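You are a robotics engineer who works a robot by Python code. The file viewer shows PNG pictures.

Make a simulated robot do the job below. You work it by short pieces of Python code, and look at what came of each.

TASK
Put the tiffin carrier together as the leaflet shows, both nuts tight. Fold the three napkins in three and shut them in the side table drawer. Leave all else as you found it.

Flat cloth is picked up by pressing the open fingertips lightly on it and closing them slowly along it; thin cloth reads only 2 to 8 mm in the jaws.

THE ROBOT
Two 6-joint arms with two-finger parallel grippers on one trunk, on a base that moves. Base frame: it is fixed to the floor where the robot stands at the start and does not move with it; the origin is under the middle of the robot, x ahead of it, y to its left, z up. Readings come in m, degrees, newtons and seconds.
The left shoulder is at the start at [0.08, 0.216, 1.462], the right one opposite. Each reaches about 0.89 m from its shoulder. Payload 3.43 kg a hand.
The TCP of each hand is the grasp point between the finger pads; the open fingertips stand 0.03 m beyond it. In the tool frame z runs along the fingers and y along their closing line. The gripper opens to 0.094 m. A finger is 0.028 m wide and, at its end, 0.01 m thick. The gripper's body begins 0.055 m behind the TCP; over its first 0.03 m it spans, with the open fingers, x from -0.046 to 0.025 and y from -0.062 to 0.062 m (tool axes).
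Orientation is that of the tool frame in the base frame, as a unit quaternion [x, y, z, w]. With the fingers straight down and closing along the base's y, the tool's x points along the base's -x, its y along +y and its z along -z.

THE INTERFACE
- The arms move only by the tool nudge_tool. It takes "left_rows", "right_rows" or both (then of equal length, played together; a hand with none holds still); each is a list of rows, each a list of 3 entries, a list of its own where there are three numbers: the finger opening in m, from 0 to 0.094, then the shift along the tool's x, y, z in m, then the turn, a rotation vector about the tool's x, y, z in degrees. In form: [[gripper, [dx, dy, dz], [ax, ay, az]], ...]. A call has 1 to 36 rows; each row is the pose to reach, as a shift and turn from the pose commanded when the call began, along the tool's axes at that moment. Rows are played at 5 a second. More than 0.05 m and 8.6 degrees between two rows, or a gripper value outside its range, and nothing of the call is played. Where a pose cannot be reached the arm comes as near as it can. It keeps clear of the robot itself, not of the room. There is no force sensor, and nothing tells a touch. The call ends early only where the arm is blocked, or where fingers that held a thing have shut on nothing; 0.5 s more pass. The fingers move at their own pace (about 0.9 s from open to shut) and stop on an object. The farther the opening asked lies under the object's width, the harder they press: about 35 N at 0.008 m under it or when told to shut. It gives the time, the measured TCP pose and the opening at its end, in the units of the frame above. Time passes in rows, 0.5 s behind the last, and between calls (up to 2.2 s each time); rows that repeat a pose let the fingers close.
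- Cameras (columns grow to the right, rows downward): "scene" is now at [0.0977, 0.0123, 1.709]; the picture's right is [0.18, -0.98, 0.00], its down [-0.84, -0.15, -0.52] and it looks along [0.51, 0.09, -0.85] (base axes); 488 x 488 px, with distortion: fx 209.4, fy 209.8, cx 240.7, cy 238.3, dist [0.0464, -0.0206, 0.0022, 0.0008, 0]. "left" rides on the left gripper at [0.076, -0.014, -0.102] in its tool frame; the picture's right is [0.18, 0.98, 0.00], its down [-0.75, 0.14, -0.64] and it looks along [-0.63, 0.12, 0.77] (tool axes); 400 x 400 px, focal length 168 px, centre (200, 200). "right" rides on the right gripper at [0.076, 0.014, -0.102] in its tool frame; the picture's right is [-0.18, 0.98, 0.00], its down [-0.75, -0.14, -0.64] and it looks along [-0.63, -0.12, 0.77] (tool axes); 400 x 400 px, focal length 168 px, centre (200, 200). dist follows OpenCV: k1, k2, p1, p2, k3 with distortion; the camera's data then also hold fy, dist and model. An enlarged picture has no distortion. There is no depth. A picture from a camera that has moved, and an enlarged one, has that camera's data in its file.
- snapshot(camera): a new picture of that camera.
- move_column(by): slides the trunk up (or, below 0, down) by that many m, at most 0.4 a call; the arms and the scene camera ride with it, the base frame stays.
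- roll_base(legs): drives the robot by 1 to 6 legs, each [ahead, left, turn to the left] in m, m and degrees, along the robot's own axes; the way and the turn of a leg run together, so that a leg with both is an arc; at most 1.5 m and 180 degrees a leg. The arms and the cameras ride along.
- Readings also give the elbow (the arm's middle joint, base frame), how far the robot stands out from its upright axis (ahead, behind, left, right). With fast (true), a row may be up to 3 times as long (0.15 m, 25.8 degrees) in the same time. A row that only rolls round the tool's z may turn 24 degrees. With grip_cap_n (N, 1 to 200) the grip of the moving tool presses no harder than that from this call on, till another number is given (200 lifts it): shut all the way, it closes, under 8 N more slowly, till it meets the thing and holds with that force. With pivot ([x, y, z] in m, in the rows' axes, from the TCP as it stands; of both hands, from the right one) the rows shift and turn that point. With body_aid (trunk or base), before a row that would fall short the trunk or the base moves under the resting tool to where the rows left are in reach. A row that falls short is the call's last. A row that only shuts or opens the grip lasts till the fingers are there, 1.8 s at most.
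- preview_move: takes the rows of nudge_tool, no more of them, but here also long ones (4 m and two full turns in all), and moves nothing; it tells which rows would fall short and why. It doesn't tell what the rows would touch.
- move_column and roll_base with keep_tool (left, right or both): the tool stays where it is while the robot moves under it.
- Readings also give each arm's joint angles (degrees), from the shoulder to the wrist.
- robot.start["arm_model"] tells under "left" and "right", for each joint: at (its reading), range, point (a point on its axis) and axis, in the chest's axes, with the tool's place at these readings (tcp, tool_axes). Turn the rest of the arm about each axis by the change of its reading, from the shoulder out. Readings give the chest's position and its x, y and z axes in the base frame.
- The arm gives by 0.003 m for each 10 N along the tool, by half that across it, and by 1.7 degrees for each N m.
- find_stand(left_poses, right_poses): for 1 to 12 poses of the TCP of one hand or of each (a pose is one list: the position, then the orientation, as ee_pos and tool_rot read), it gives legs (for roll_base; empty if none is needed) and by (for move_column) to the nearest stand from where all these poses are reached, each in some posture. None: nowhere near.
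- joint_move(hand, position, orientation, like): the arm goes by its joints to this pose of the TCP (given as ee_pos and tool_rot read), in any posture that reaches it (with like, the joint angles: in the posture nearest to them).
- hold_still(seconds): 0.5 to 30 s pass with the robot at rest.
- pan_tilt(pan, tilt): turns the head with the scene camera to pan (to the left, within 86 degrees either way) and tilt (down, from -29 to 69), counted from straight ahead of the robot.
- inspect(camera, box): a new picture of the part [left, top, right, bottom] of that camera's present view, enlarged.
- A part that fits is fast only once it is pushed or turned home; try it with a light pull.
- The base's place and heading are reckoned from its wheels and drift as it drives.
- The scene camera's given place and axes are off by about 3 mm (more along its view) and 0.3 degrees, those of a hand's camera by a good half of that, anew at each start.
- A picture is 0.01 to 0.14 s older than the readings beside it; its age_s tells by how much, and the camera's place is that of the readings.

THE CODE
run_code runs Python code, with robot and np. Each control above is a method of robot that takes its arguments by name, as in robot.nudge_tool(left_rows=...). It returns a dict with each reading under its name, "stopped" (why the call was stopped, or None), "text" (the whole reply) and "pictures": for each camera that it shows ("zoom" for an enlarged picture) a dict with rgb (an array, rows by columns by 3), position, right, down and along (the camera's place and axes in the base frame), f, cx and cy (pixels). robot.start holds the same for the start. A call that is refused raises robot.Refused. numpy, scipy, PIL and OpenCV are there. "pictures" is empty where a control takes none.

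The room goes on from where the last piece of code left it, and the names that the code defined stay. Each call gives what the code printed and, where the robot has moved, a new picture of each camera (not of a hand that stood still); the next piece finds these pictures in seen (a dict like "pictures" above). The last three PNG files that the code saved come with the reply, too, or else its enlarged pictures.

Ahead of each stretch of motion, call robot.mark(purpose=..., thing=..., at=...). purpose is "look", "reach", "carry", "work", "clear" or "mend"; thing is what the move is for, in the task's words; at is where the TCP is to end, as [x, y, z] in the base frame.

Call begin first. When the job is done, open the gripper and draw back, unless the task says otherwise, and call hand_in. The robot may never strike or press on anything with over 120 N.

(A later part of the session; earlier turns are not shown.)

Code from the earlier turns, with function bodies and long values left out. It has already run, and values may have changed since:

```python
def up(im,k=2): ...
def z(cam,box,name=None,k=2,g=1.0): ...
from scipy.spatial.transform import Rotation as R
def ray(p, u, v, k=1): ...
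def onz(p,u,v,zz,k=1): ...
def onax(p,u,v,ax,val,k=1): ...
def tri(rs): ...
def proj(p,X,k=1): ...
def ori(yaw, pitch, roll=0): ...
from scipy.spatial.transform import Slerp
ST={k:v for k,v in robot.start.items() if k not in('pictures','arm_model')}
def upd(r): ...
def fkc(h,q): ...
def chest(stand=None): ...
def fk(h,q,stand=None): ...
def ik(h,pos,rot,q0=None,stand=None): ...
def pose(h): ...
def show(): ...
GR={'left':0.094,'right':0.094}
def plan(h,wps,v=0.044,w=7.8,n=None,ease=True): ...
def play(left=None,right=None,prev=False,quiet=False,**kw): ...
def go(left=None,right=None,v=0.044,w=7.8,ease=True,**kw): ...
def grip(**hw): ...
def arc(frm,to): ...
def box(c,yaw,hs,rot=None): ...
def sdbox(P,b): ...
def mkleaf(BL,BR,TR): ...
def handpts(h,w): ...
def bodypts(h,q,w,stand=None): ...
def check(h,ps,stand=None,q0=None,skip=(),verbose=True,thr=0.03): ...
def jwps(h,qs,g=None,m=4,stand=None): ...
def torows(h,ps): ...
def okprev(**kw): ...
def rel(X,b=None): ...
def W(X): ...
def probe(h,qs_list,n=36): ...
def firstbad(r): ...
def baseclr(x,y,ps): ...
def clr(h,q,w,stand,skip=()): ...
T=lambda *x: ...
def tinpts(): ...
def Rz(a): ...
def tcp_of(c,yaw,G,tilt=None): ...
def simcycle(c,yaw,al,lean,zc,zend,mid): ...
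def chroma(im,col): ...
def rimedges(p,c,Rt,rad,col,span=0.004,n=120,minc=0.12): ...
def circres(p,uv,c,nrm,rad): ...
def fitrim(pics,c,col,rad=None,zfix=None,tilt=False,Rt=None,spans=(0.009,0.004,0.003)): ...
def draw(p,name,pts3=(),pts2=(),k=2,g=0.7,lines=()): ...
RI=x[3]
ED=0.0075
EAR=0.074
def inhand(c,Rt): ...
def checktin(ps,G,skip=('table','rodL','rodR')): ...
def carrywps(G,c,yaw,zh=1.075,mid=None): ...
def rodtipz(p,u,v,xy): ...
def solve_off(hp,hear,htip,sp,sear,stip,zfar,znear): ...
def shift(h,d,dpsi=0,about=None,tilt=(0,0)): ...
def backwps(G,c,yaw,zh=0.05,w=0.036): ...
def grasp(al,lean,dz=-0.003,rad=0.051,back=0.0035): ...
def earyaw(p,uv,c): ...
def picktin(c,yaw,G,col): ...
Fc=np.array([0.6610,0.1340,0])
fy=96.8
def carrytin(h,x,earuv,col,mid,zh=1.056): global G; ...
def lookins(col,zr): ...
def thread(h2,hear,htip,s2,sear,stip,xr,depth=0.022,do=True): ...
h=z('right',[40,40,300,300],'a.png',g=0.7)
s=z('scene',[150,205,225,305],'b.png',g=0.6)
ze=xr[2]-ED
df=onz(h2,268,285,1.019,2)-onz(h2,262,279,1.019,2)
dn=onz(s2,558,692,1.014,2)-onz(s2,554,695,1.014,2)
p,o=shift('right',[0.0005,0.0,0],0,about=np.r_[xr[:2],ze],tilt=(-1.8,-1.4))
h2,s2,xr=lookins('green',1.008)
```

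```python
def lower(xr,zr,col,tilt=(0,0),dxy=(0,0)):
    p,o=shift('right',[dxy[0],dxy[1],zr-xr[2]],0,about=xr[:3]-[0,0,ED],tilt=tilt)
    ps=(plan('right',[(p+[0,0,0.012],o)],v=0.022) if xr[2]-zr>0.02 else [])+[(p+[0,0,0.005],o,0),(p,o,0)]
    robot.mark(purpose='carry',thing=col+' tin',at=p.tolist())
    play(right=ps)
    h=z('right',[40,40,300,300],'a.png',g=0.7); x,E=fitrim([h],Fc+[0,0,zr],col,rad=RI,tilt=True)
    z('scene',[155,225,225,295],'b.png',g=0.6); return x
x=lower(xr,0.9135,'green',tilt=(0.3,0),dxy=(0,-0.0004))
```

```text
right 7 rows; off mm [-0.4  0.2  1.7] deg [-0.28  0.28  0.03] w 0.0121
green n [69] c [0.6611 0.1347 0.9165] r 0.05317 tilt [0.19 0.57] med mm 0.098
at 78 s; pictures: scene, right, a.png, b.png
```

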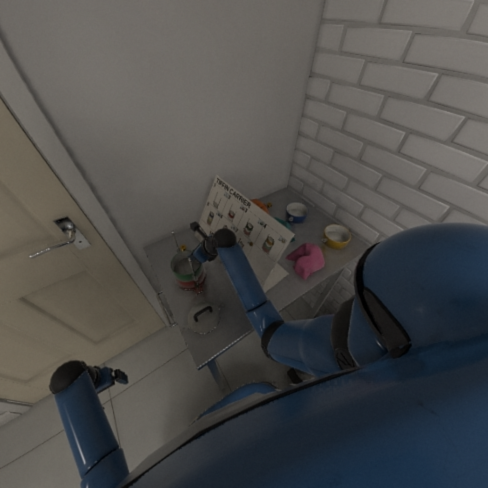

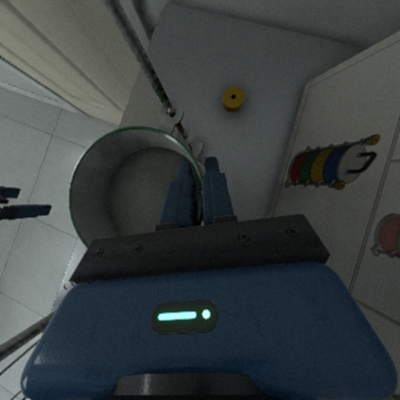

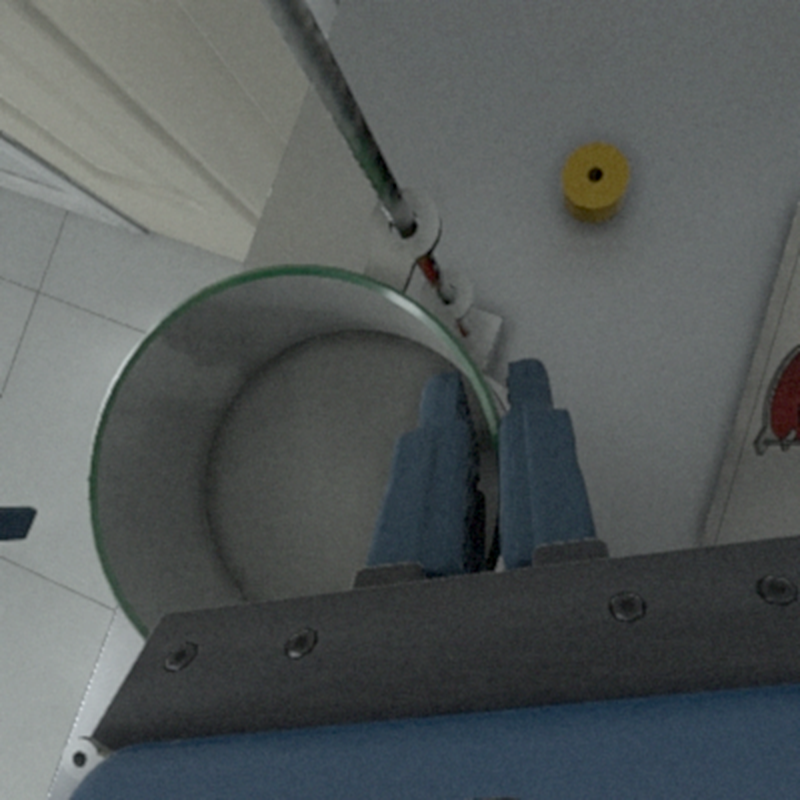

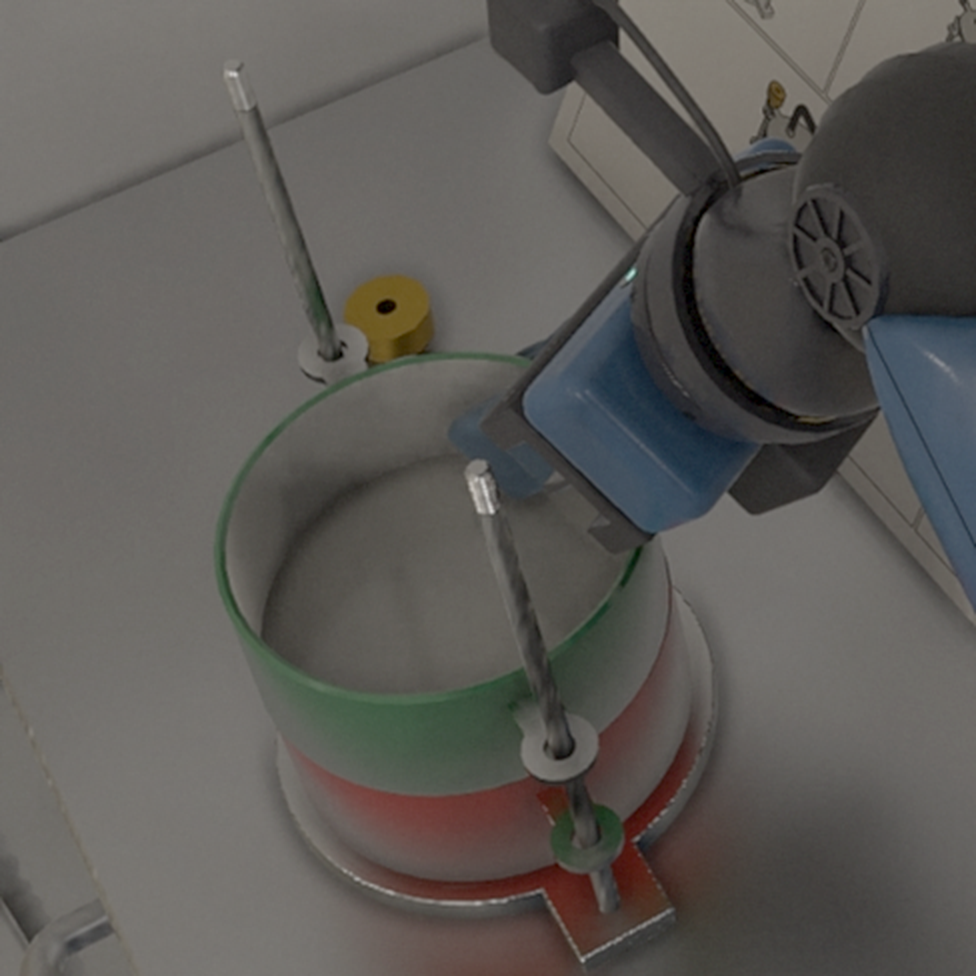

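```python
def backwps(G,c,yaw,zh=0.05,w=0.036,mid=None):
    p,o=pose('right')
    way=[(np.array(m[:3]),yaw+(fy-yaw)*m[3]) for m in mid]
    return [(np.r_[p[:2],1.078],o,w)]+[tcp_of(cc,yy,G)+(w,) for cc,yy in way]+[tcp_of(np.array(c)+[0,0,zh],yaw,G)+(w,)]
def goback(G,c,yaw,col,prevcol,mid):
    ps=plan('right',backwps(G,c,yaw,0.055,mid=mid)); Q,e,wz=check('right',ps,thr=0.05)
    if okprev(right=ps) and min(v[0] for k,v in wz.items() if k[1]=='leaf')>0.025 and min(v[0] for v in wz.values())>0.012:
        robot.mark(purpose='clear',thing=prevcol+' tin',at=ps[4][0].tolist())
        grip(right=0.034)
        ps=plan('right',backwps(G,c,yaw,0.055,mid=mid))
        robot.mark(purpose='reach',thing=col+' tin',at=ps[-1][0].tolist())
        play(right=ps)
        h=z('right',[20,20,320,320],'a.png',g=0.7)
        x,E=fitrim([h],c,col,rad=RI)
        z('scene',[155,220,230,300],'b.png',g=0.6); return h,x
Gy=grasp(41,38); cy=np.array([1.3124,0.0217,0.864])
h,x=goback(Gy,cy,1.5,'yellow','green',[(0.78,0.25,1.20,0.9),(1.02,0.30,1.245,0.55),(1.23,0.17,1.15,0.22),(1.305,0.035,0.98,0.02)])
```

```text
right 30 rows, ik err 0.0 q end [ 62.  28.   0.  85.   7. -76. 169.] min [  -1.   14.    0.   64.    7. -112.  150.] max [ 62.  71.   0. 117.  29. -76. 170.] step 8.0
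   near: {('hand', 'wallB'): (0.038, 29), ('hand', 'rodR'): (0.029, 0), ('hand', 'rodL'): (0.033, 0), ('upper', 'leaf'): (0.044, 12)}
30 rows: every row is in reach
{'right': 0.0339} None
right 30 rows; off mm [-0.5 -2.4 -1.1] deg [0.04 0.17 0.09] w 0.0371
yellow n [93] c [1.3132 0.025  0.8597] r 0.05317 tilt [0. 0.] med mm 0.134
at 85 s; pictures: scene, right, a.png, b.png
```

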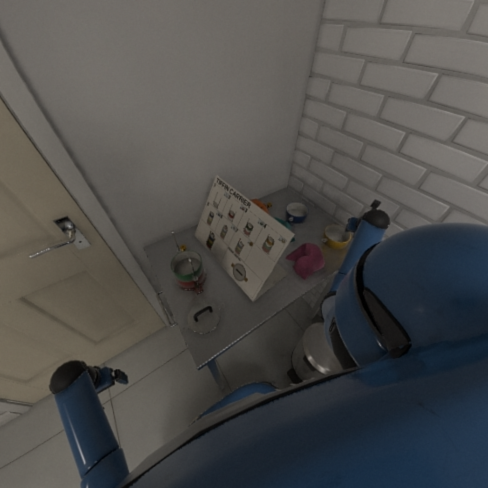

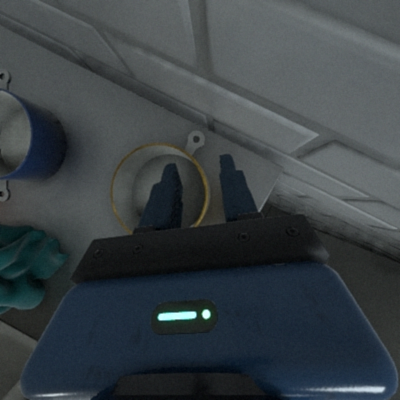

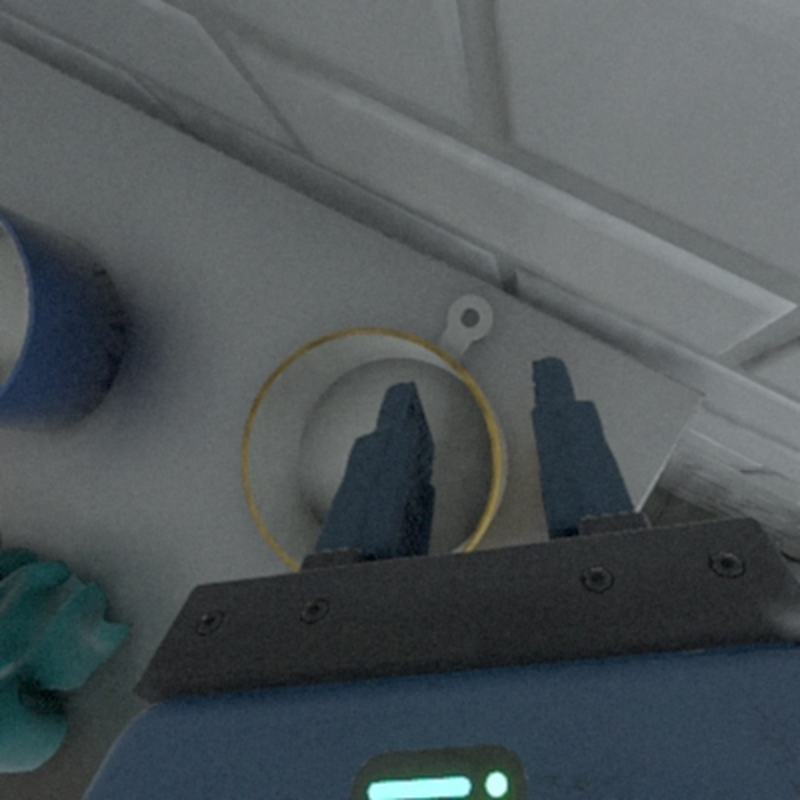

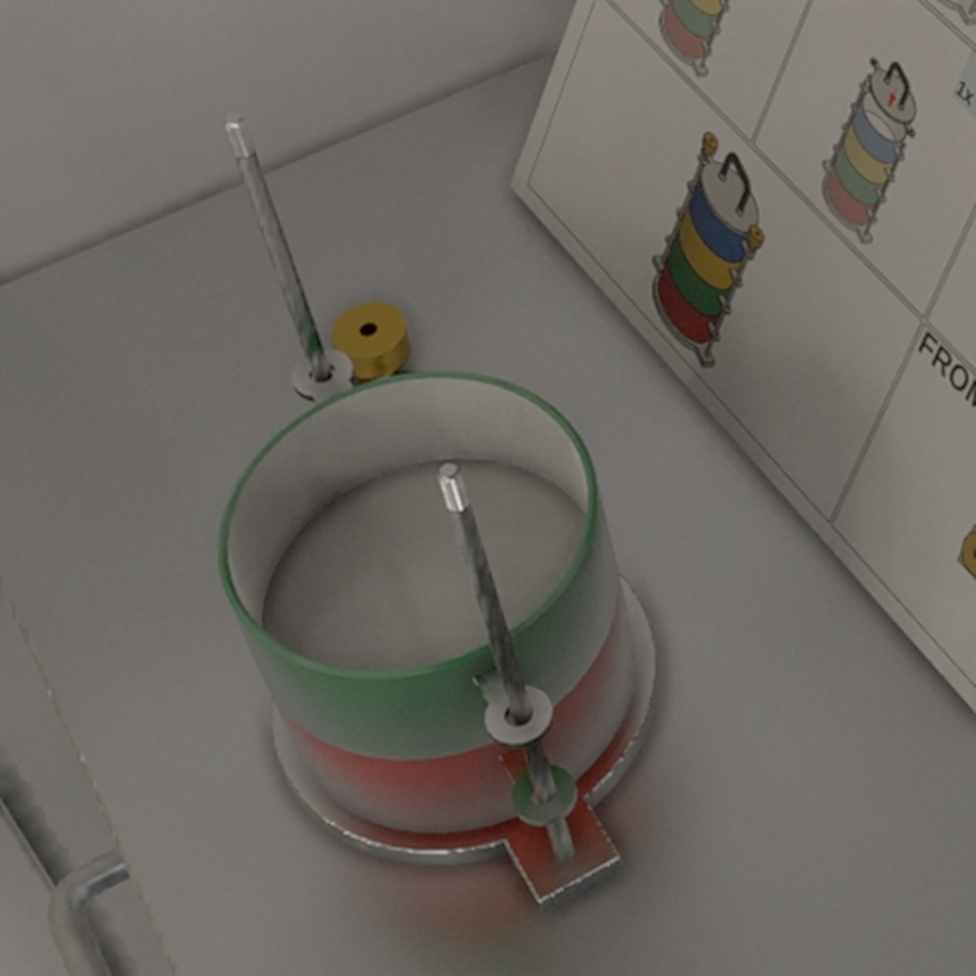

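```python
x,E=fitrim([h],cy,'yellow',zfix=0.8635)
cy=x[:3].copy(); yy=earyaw(h,(470,317),cy); print(yy)
h,x=picktin(cy,yy,Gy,'yellow')
```

```text
yellow n [93] c [1.314  0.0238 0.8635] r 0.05206 tilt [0. 0.] med mm 0.132
ear [1.3872 0.0222 0.856 ] 0.0732518879700011
-1.2349755981010007
right 4 rows, ik err 0.0 q end [ 61.  26.   0.  78.   5. -66. 171.] min [ 61.  26.   0.  78.   5. -74. 171.] max [ 62.  27.   0.  84.   6. -66. 172.] step 3.0
   near: {('hand', 'table'): (0.008, 3)}
4 rows: every row is in reach
right 8 rows; off mm [-0.1  0.5  2.1] deg [ 0.29  0.43 -0.43] w 0.0105
yellow n [68] c [1.3141 0.0255 0.8626] r 0.05317 tilt [ 0.3  -1.49] med mm 0.047
at 88 s; pictures: scene, right, a.png
```

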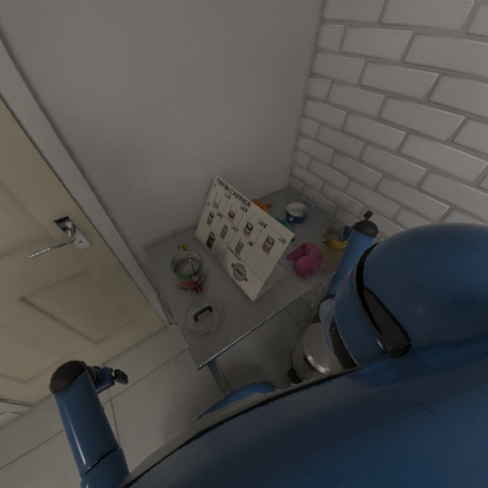

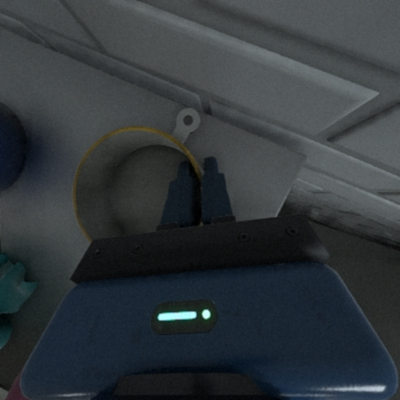

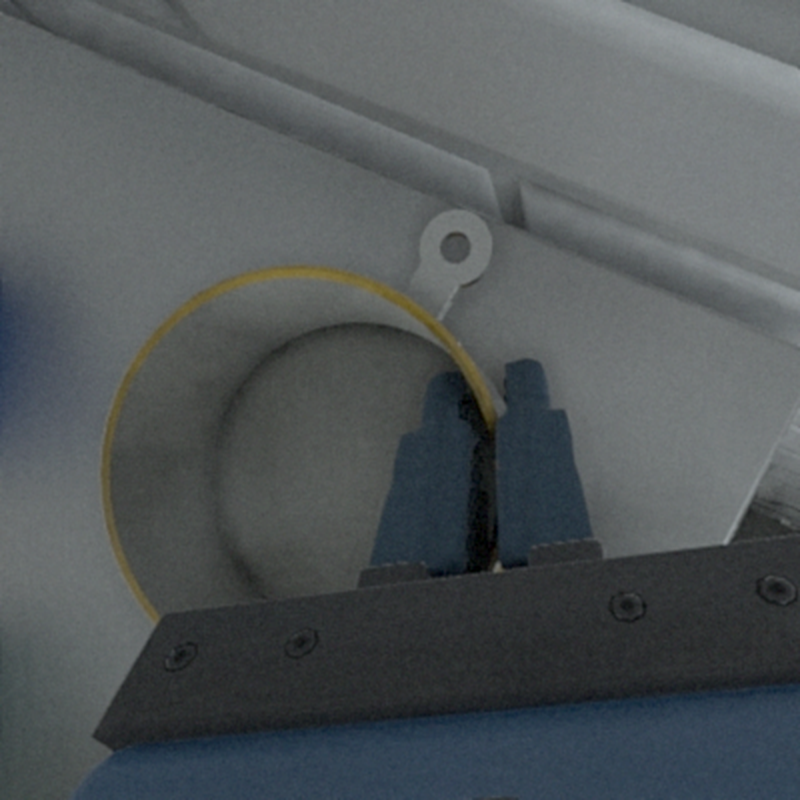

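```python
CMD={}
def torows(h,ps):
    p0,r0=CMD.get(h) or pose(h); out=[];last=np.zeros(3)
    for p,r,g in ps:
        rv=np.degrees((r0.inv()*r).as_rotvec()); n=np.linalg.norm(rv)
        if n>1:
            alt=rv*(n-360)/n
            if np.linalg.norm(alt-last)<np.linalg.norm(rv-last): rv=alt
        last=rv
        out.append([round(min(max(g,0),0.094),4),r0.inv().apply(p-p0).round(5).tolist(),rv.round(3).tolist()])
    return out
def play(left=None,right=None,prev=False,quiet=False,keep=False,**kw):
    """keep=True: remember the aim as the base of the next call (for moves that end in contact)"""
    d={h:list(ps) for h,ps in(('left',left),('right',right)) if ps}
    n=max(len(x) for x in d.values())
    for h in d: d[h]+= [d[h][-1]]*(n-len(d[h]))
    if prev:
        for i in range(0,n,10**6):
            k=int(np.ceil(n/36)); r=robot.preview_move(**{h+'_rows':torows(h,ps[(n-1)%k::k]) for h,ps in d.items()}); print(n,'rows:',r['text'])
        return r
    for i in range(0,n,36):
        r=upd(robot.nudge_tool(**{h+'_rows':torows(h,ps[i:i+36]) for h,ps in d.items()},**kw))
        for h in d:
            last=d[h][min(i+35,n-1)]; GR[h]=last[2]
            CMD[h]=(np.array(last[0]),last[1]) if ((keep or i+36<n) and not r['stopped']) else None
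        if r['stopped']: print('STOPPED',r['stopped']);break
    for h in d:
        p,rr=pose(h); e=p-d[h][-1][0]
        if not quiet or np.linalg.norm(e)>0.002: print(h,n,'rows; off mm',(e*1000).round(1),'deg',np.degrees((rr*d[h][-1][1].inv()).as_rotvec()).round(2),'w',ST[h+'_gripper_width'])
    return r
CMD['right']=tcp_of(cy,yy,Gy)
x[2]=0.8635
h2,s2,xr=carrytin(h,x,(455,247),'yellow',[(1.30,0.04,0.99,0.03),(1.23,0.18,1.17,0.25),(1.02,0.30,1.245,0.55),(0.78,0.25,1.19,0.9)],zh=1.052)
```

```text
ear [1.3882 0.0221 0.856 ] 0.07413686084450474
right 28 rows, ik err 0.0039 q end [   0.   31.    0.  108.   28. -109.  150.] min [   0.   27.    0.   64.    6. -115.  150.] max [ 61.  71.   0. 109.  31. -71. 172.] step 7.0
   near: {('hand', 'table'): (0.034, 0), ('hand', 'wallB'): (0.048, 0), ('hand', 'rodL'): (0.026, 27), ('upper', 'leaf'): (0.041, 18)}
   tin near: {'wallB': (0.022, 0), 'pink': (0.041, 0)}
28 rows: every row is in reach
right 28 rows; off mm [ 0.3  2.9 -1.4] deg [ 0.08 -0.12 -0.32] w 0.0105
yellow n [63] c [0.6612 0.1369 1.047 ] r 0.05317 tilt [ 0.22 -1.19] med mm 0.075
at 94 s; pictures: scene, right, a.png, b.png
```

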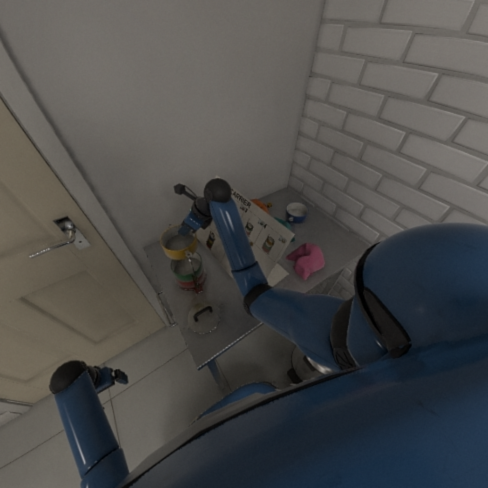

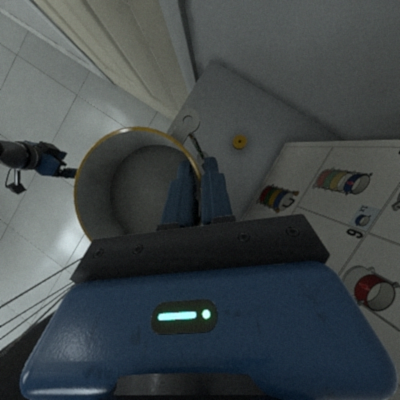

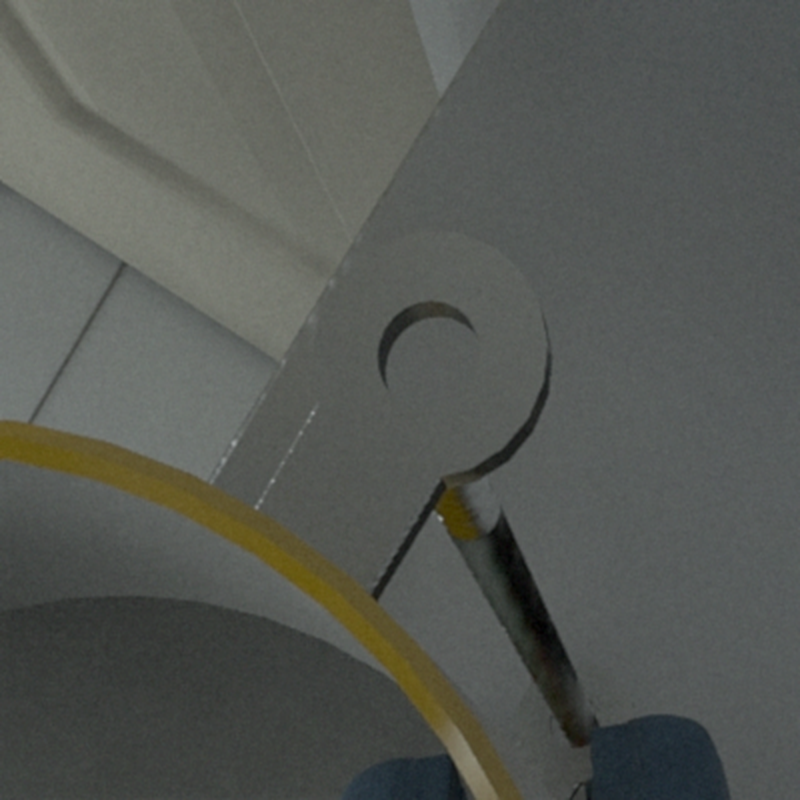

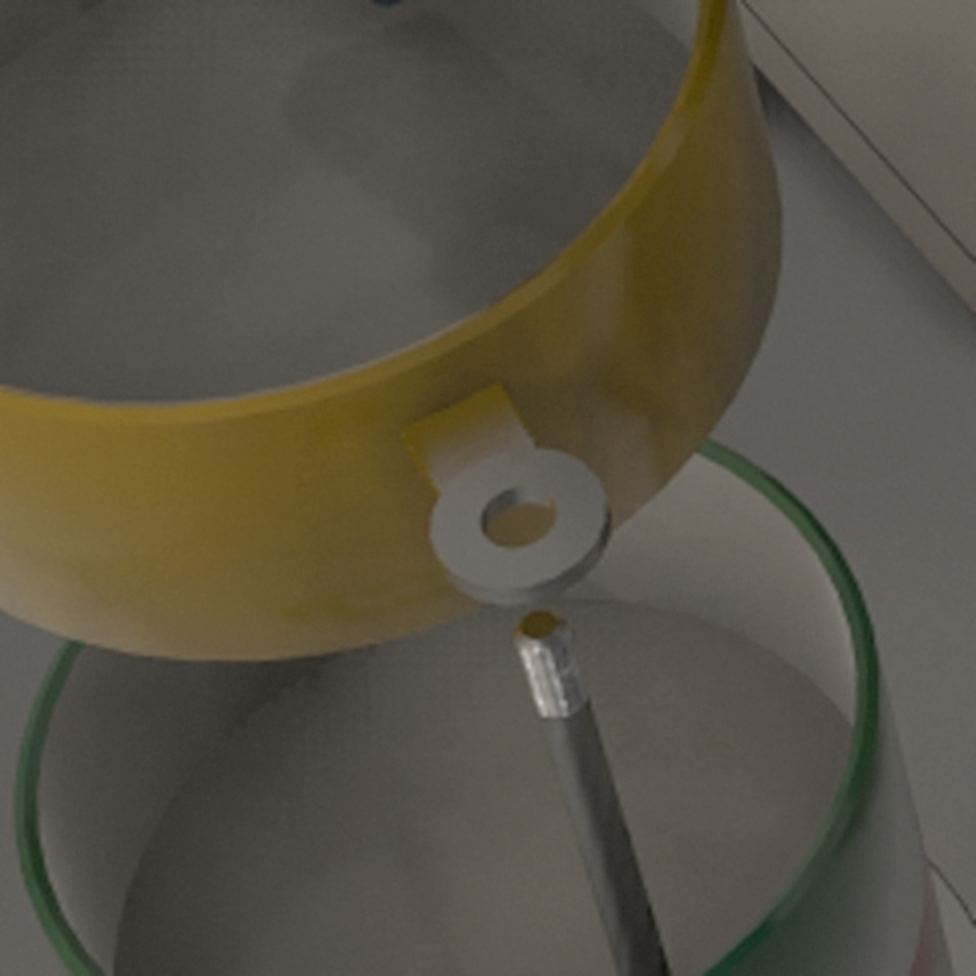

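```python
print(proj(h2,[0.6541,0.2078,1.0255],2))
def thread(h2,hear,htip,s2,sear,stip,xr,col,depth=0.004,ze=None):
    ze=xr[2]-ED if ze is None else ze
    d,dpsi,zt,ef,en=solve_off(h2,hear,htip,s2,sear,stip,ze,ze)
    if np.linalg.norm(d[:2])>0.009 or abs(dpsi)>4 or abs(zt-1.025)>0.005: return None
    tl=-np.degrees(xr[4:6])*0.7
    p1,o=shift('right',[d[0],d[1],d[2]],dpsi,about=(ef+en)/2,tilt=tl)
    p0,_=pose('right'); g=GR['right']
    play(right=[(np.r_[p1[:2],(p0[2]+p1[2]+0.008)/2],o,g)]+[(p1+[0,0,k],o,g) for k in(0.007,0.003,0.0,-depth)])
    return lookins(col,xr[2]+d[2]-depth)
h2,s2,xr=thread(h2,(428,351),(445,465),s2,(519,517),(540,625),xr,'yellow')
```

```text
[[430.4734 451.4638]]
ears [0.6542 0.2116 1.0395] [0.6749 0.0685 1.0395] zt 1.0258 far mm [  1.9  -3.9 -13.7] near mm [ -1.6  -4.4 -13.7] dpsi -1.34
right 5 rows; off mm [0.8 0.3 1.2] deg [ 0.05  0.17 -0.07] w 0.0105
yellow n [63] c [0.6631 0.1332 1.0313] r 0.05317 tilt [0.78 0.32] med mm 0.052
at 95 s; pictures: scene, right, a.png, b.png
```

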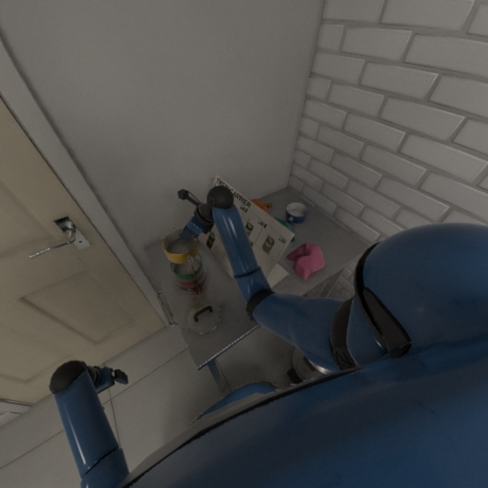

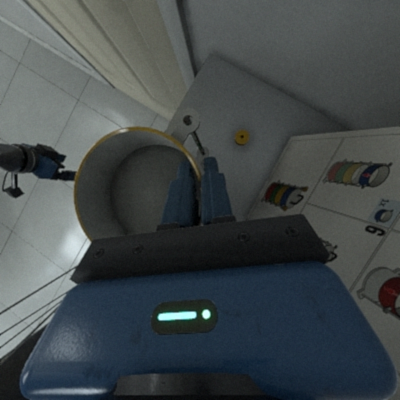

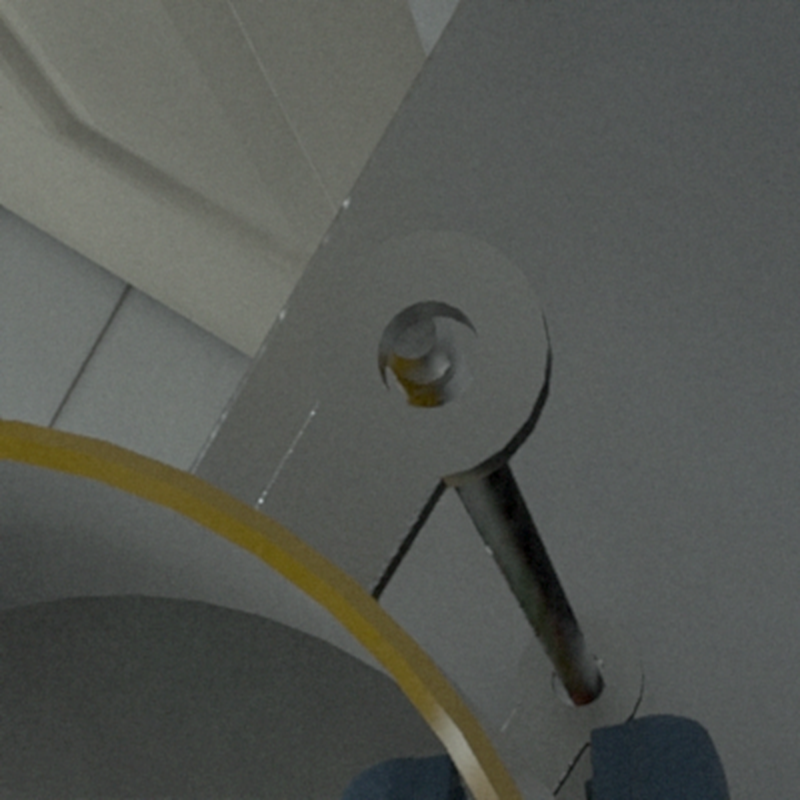

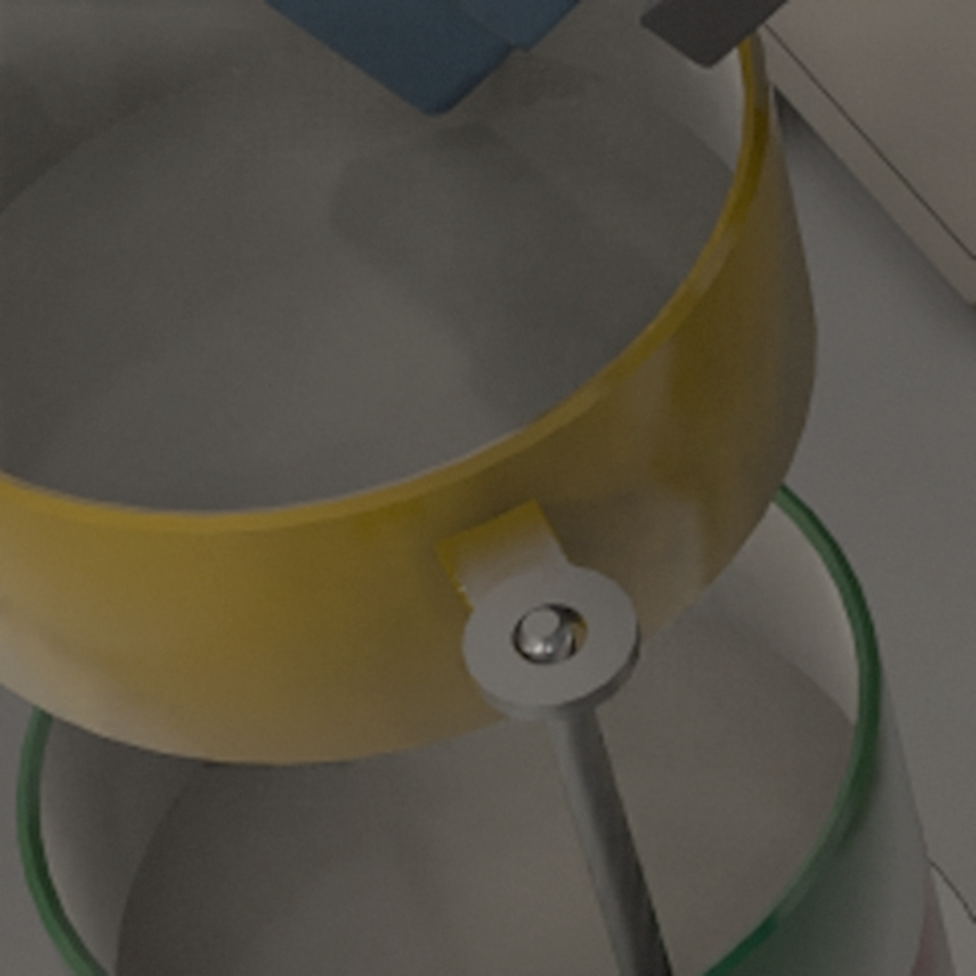

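```python
def pass_thread(h2,hear,htip,s2,sear,stip,xr,col,steps=(0.002,0.005,0.008,0.011,0.014,0.018,0.024),ze=None):
    ze=xr[2]-ED if ze is None else ze
    d,dpsi,zt,ef,en=solve_off(h2,hear,htip,s2,sear,stip,ze,ze)
    if np.linalg.norm(d[:2])>0.003 or abs(dpsi)>1.5: return None
    p1,o=shift('right',[d[0],d[1],0],dpsi,about=(ef+en)/2); g=GR['right']
    play(right=[(p1-[0,0,k],o,g) for k in steps])
    return lookins(col,xr[2]-steps[-1])
h2,s2,xr=pass_thread(h2,(428,352),(411,336),s2,(550,634),(540,623),xr,'yellow')
```

```text
ears [0.6571 0.2078 1.0238] [0.6739 0.0641 1.0238] zt 1.0269 far mm [-0.5 -0.5  3.1] near mm [-0.7 -0.5  3.1] dpsi -0.08
right 7 rows; off mm [ 1.8  0.4 12. ] deg [0.45 1.78 1.19] w 0.0097
yellow n [10] c [0.7088 0.1273 1.1554] r 0.05317 tilt [-18.85 -50.55] med mm 0.0
at 97 s; pictures: scene, right, a.png, b.png
```

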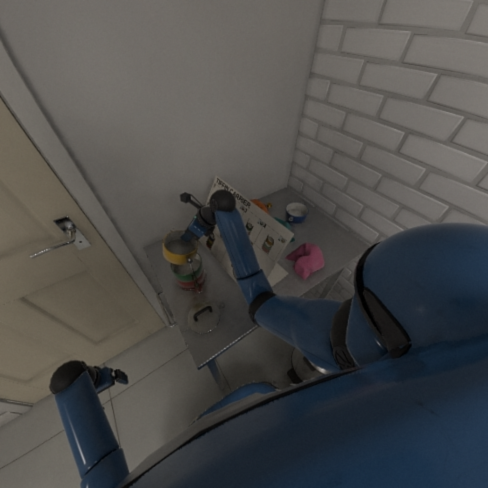

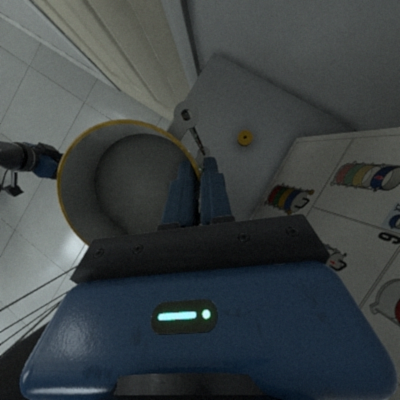

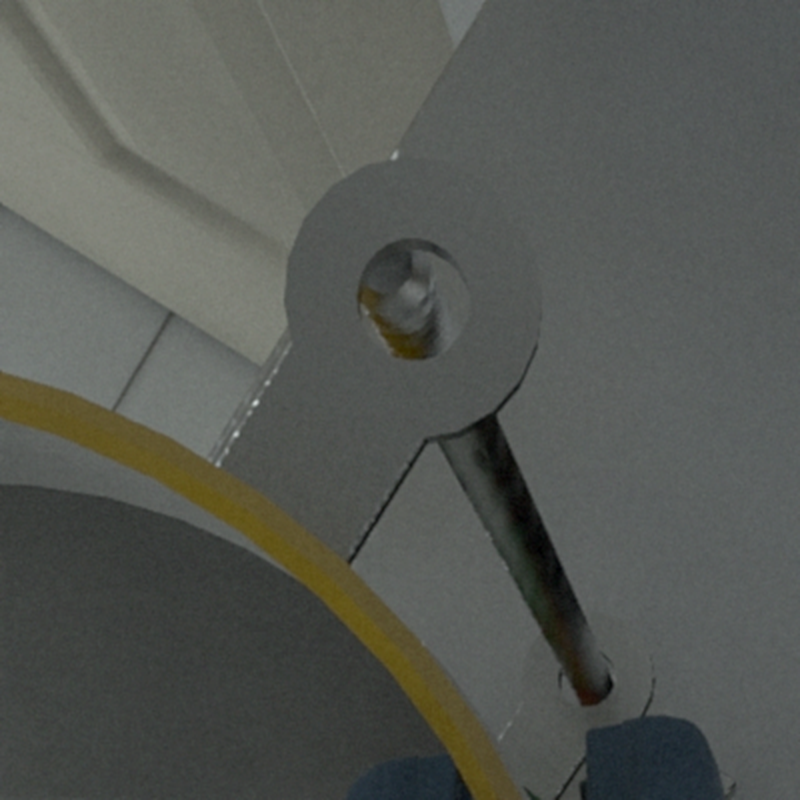

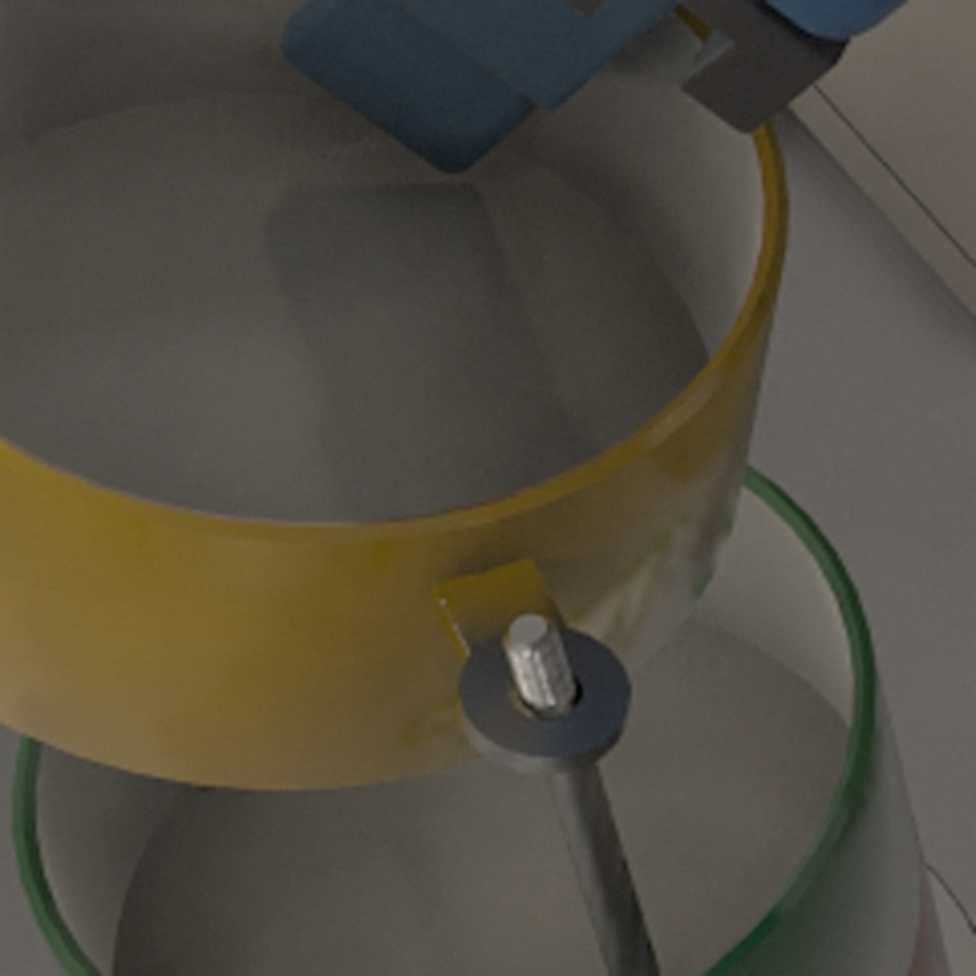

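```python
robot.mark(purpose='mend',thing='yellow tin',at=(pose('right')[0]+[0,0,0.012]).tolist())
p,o=shift('right',[0,0,0.023])
play(right=[(p-[0,0,0.011],o,0),(p,o,0)],quiet=True); show()
h=z('right',[30,40,300,310],'c.png',g=0.7)
h2=z('right',[145,85,225,165],'a.png',g=0.8)
s2=z('scene',[170,236,205,271],'b.png',g=0.7)
xr,E=fitrim([h],Fc+[0,0,1.037],'yellow',rad=RI,tilt=True,spans=(0.014,0.009,0.004,0.003))
s=z('scene',[140,190,220,270]); xs,E=fitrim([s],Fc+[0.004,0.002,1.043],'yellow',rad=RI,tilt=True,spans=(0.014,0.009,0.004,0.003))
```

```text
right 2 rows; off mm [ -2.8  -0.6 -12.8] deg [-0.77 -1.96 -0.74] w 0.0078
left [ 0.2876 -0.0591  0.6942] z [-0.004  0.01  -1.   ] y [-0.999 -0.048  0.004] w 0.094 q [13.6, -2.7, 0.0, 94.4, 0.0, -91.0, -13.7] elb [0.378, -0.367, 0.927]
right [0.6987 0.1679 1.0308] z [-0.466  0.405 -0.786] y [ 0.676  0.737 -0.022] w 0.0078 q [0.2, 28.0, 0.0, 108.2, 27.7, -105.8, 150.6] elb [0.806, -0.162, 0.989]
base [0.6034, -0.4565, 92.8] chest [0.6032, -0.455, 1.2909] out [0.65, 0.36, 0.37, 0.33] t 97.7
yellow n [62] c [0.6616 0.1302 1.0282] r 0.05317 tilt [8.14 8.98] med mm 0.049
yellow n [80] c [0.666  0.1326 1.0355] r 0.05317 tilt [8.28 9.36] med mm 0.055
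at 98 s; pictures: scene, right, c.png, a.png, b.png
```

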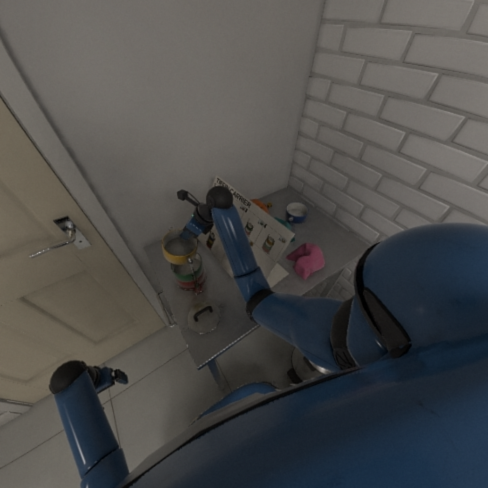

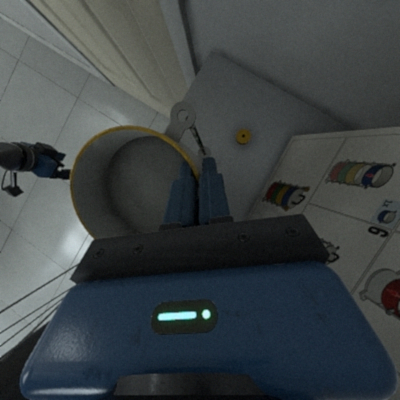

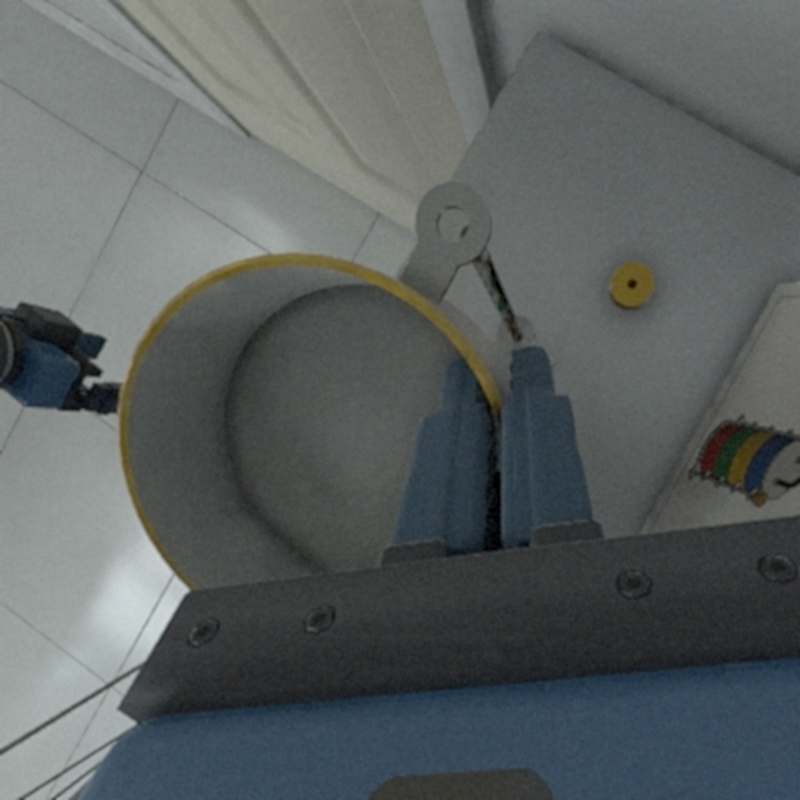

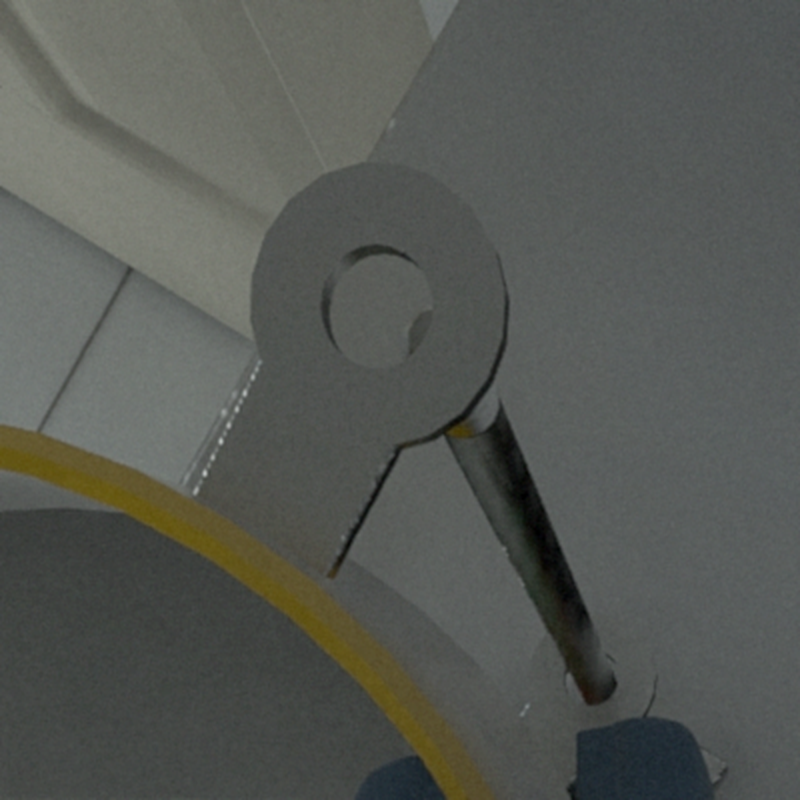

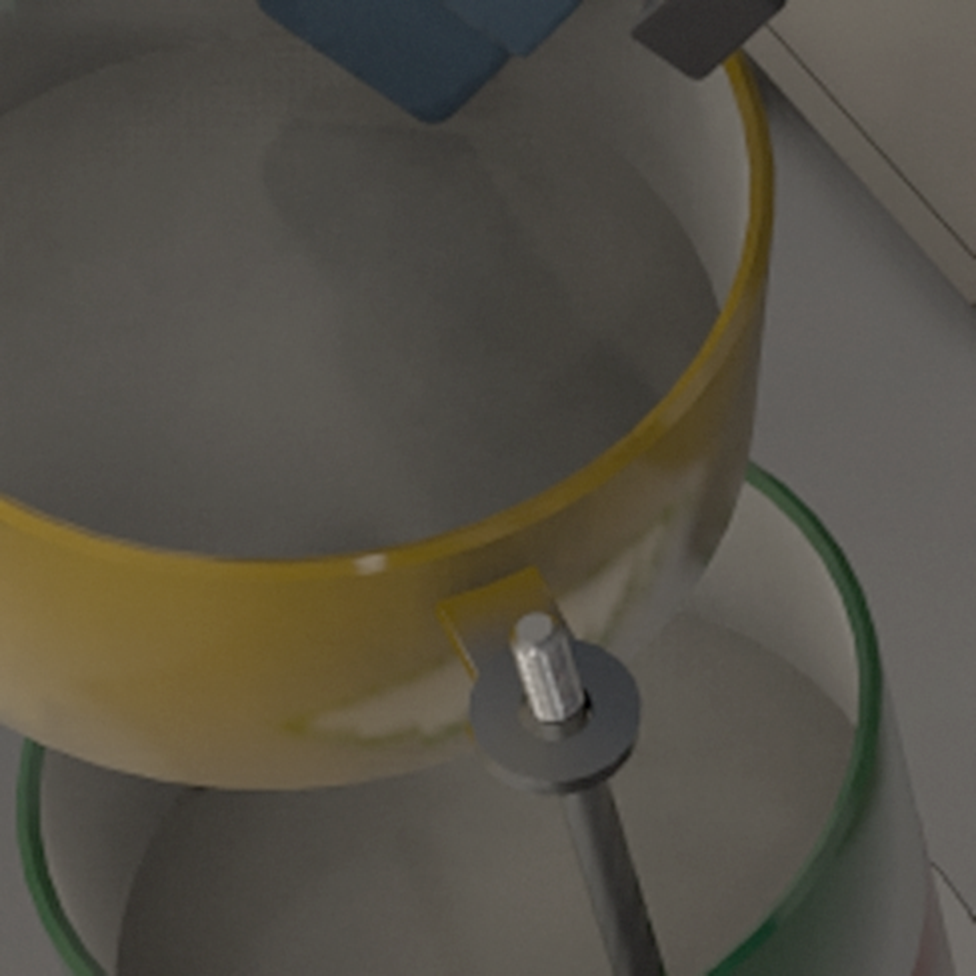

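```python
def tinpose(xr,p,uv):
    c=xr[:3]; Rtl=R.from_rotvec([xr[4],xr[5],0]); n=Rtl.apply([0,0,1]); o,d=ray(p,*uv,2)
    e=o+d*((c-ED*n-o)@n)/(d@n); l=Rtl.inv().apply(e-c); yaw=np.degrees(np.arctan2(l[1],l[0]))
    print('far ear',e,'radius',np.hypot(*l[:2]).round(4),'yaw',round(yaw,2)); return c,Rtl*Rz(yaw)
c,Rt=tinpose(xr,h2,(377,306))
en=c+Rt.apply([-EAR,0,-ED]); print('near ear',en,'far tip',onz(h2,436,338,1.0255,2))
G=inhand(c,Rt)
FT=np.array([0.6541,0.2080]); NT=np.array([0.6541,0.2080])-2*EAR*np.array([np.cos(np.radians(96.8)),np.sin(np.radians(96.8))]); print(NT)
sl=Slerp([0,1],R.concatenate([Rt,Rz(96.8)]))
ps=[]
for t in(0.15,0.35,0.55,0.75,0.92,1.0):
    Rr=sl(t); e=en+np.r_[(NT-en[:2])*max(0,(t-0.7)/0.3),(1.0345-en[2])*t]; cc=e-Rr.apply([-EAR,0,-ED])
    ps.append((cc+Rr.apply(G[0]),Rr*G[1],0)); print(cc+Rr.apply([EAR,0,-ED]),e)
check('right',ps); okprev(right=ps)
```

```text
far ear [0.6547 0.205  1.0324] radius 0.0749 yaw 95.08
near ear [0.6661 0.0583 1.0095] far tip [0.6568 0.2073 1.0255]
[0.6716 0.061 ]
[0.6537 0.2045 1.0327] [0.6661 0.0583 1.0132]
[0.6522 0.2049 1.0332] [0.6661 0.0583 1.0182]
[0.6509 0.2052 1.0336] [0.6661 0.0583 1.0232]
[0.6507 0.2058 1.034 ] [0.667  0.0588 1.0282]
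[0.653  0.2073 1.0344] [0.6702 0.0603 1.0325]
[0.6541 0.208  1.0345] [0.6716 0.061  1.0345]
right 6 rows, ik err 0.0078 q end [  -3.   35.    0.  102.   21. -115.  150.] min [  -3.   29.    0.  102.   21. -115.  150.] max [  -0.   35.    0.  107.   27. -108.  151.] step 2.0
   near: {('hand', 'rodL'): (0.023, 5)}
6 rows: right hand would fall short: row 6 (row 6: joint 5 at its end (1 is at the shoulder); short by 0.004 m and 2.0 degrees; the last pose is in reach with the trunk moved by 0.05 m; with body_aid the robot looks for a place from which the rows are in reach)
at 98 s; pictures: scene
```

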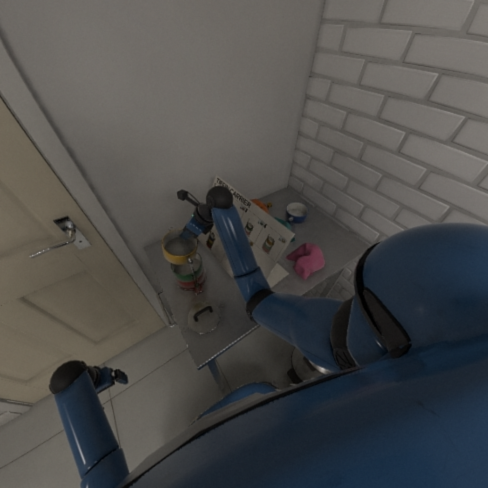

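```python
print('far rod at green ear',onz(h2,592,684,0.9085,2),'thread end',onz(h2,471,416,1.0135,2))
print('scene near ear',onz(s2,557,712,1.0095+0.0035,2),onz(s2,557,712,1.0095+0.007,2),'tip',onz(s2,535,627,1.029,2),onz(s2,541,621,1.029,2))
sb=z('scene',[180,268,212,300],'a.png',g=0.6)
print('rod foot now',)
hz=z('right',[175,105,215,160],'b.png',g=0.6)
hb=z('right',[30,40,300,310]); draw(hb,'c.png',pts2=rimedges(hb,xr[:3],R.from_rotvec([xr[4],xr[5],0]),RI,'yellow'),pts3=[[0.6541,0.208,1.0255],[0.6541,0.208,0.9085]])
print(proj(sb,[0.6724,0.0632,0.826],2))
```

```text
far rod at green ear [0.6564 0.207  0.9085] thread end [0.6582 0.2066 1.0135]
scene near ear [0.6718 0.0615 1.013 ] [0.6716 0.0588 1.0165] tip [0.6722 0.0613 1.029 ] [0.6731 0.0618 1.029 ]
rod foot now
[[568.1621 669.7115]]
at 98 s; pictures: a.png, b.png, c.png
```

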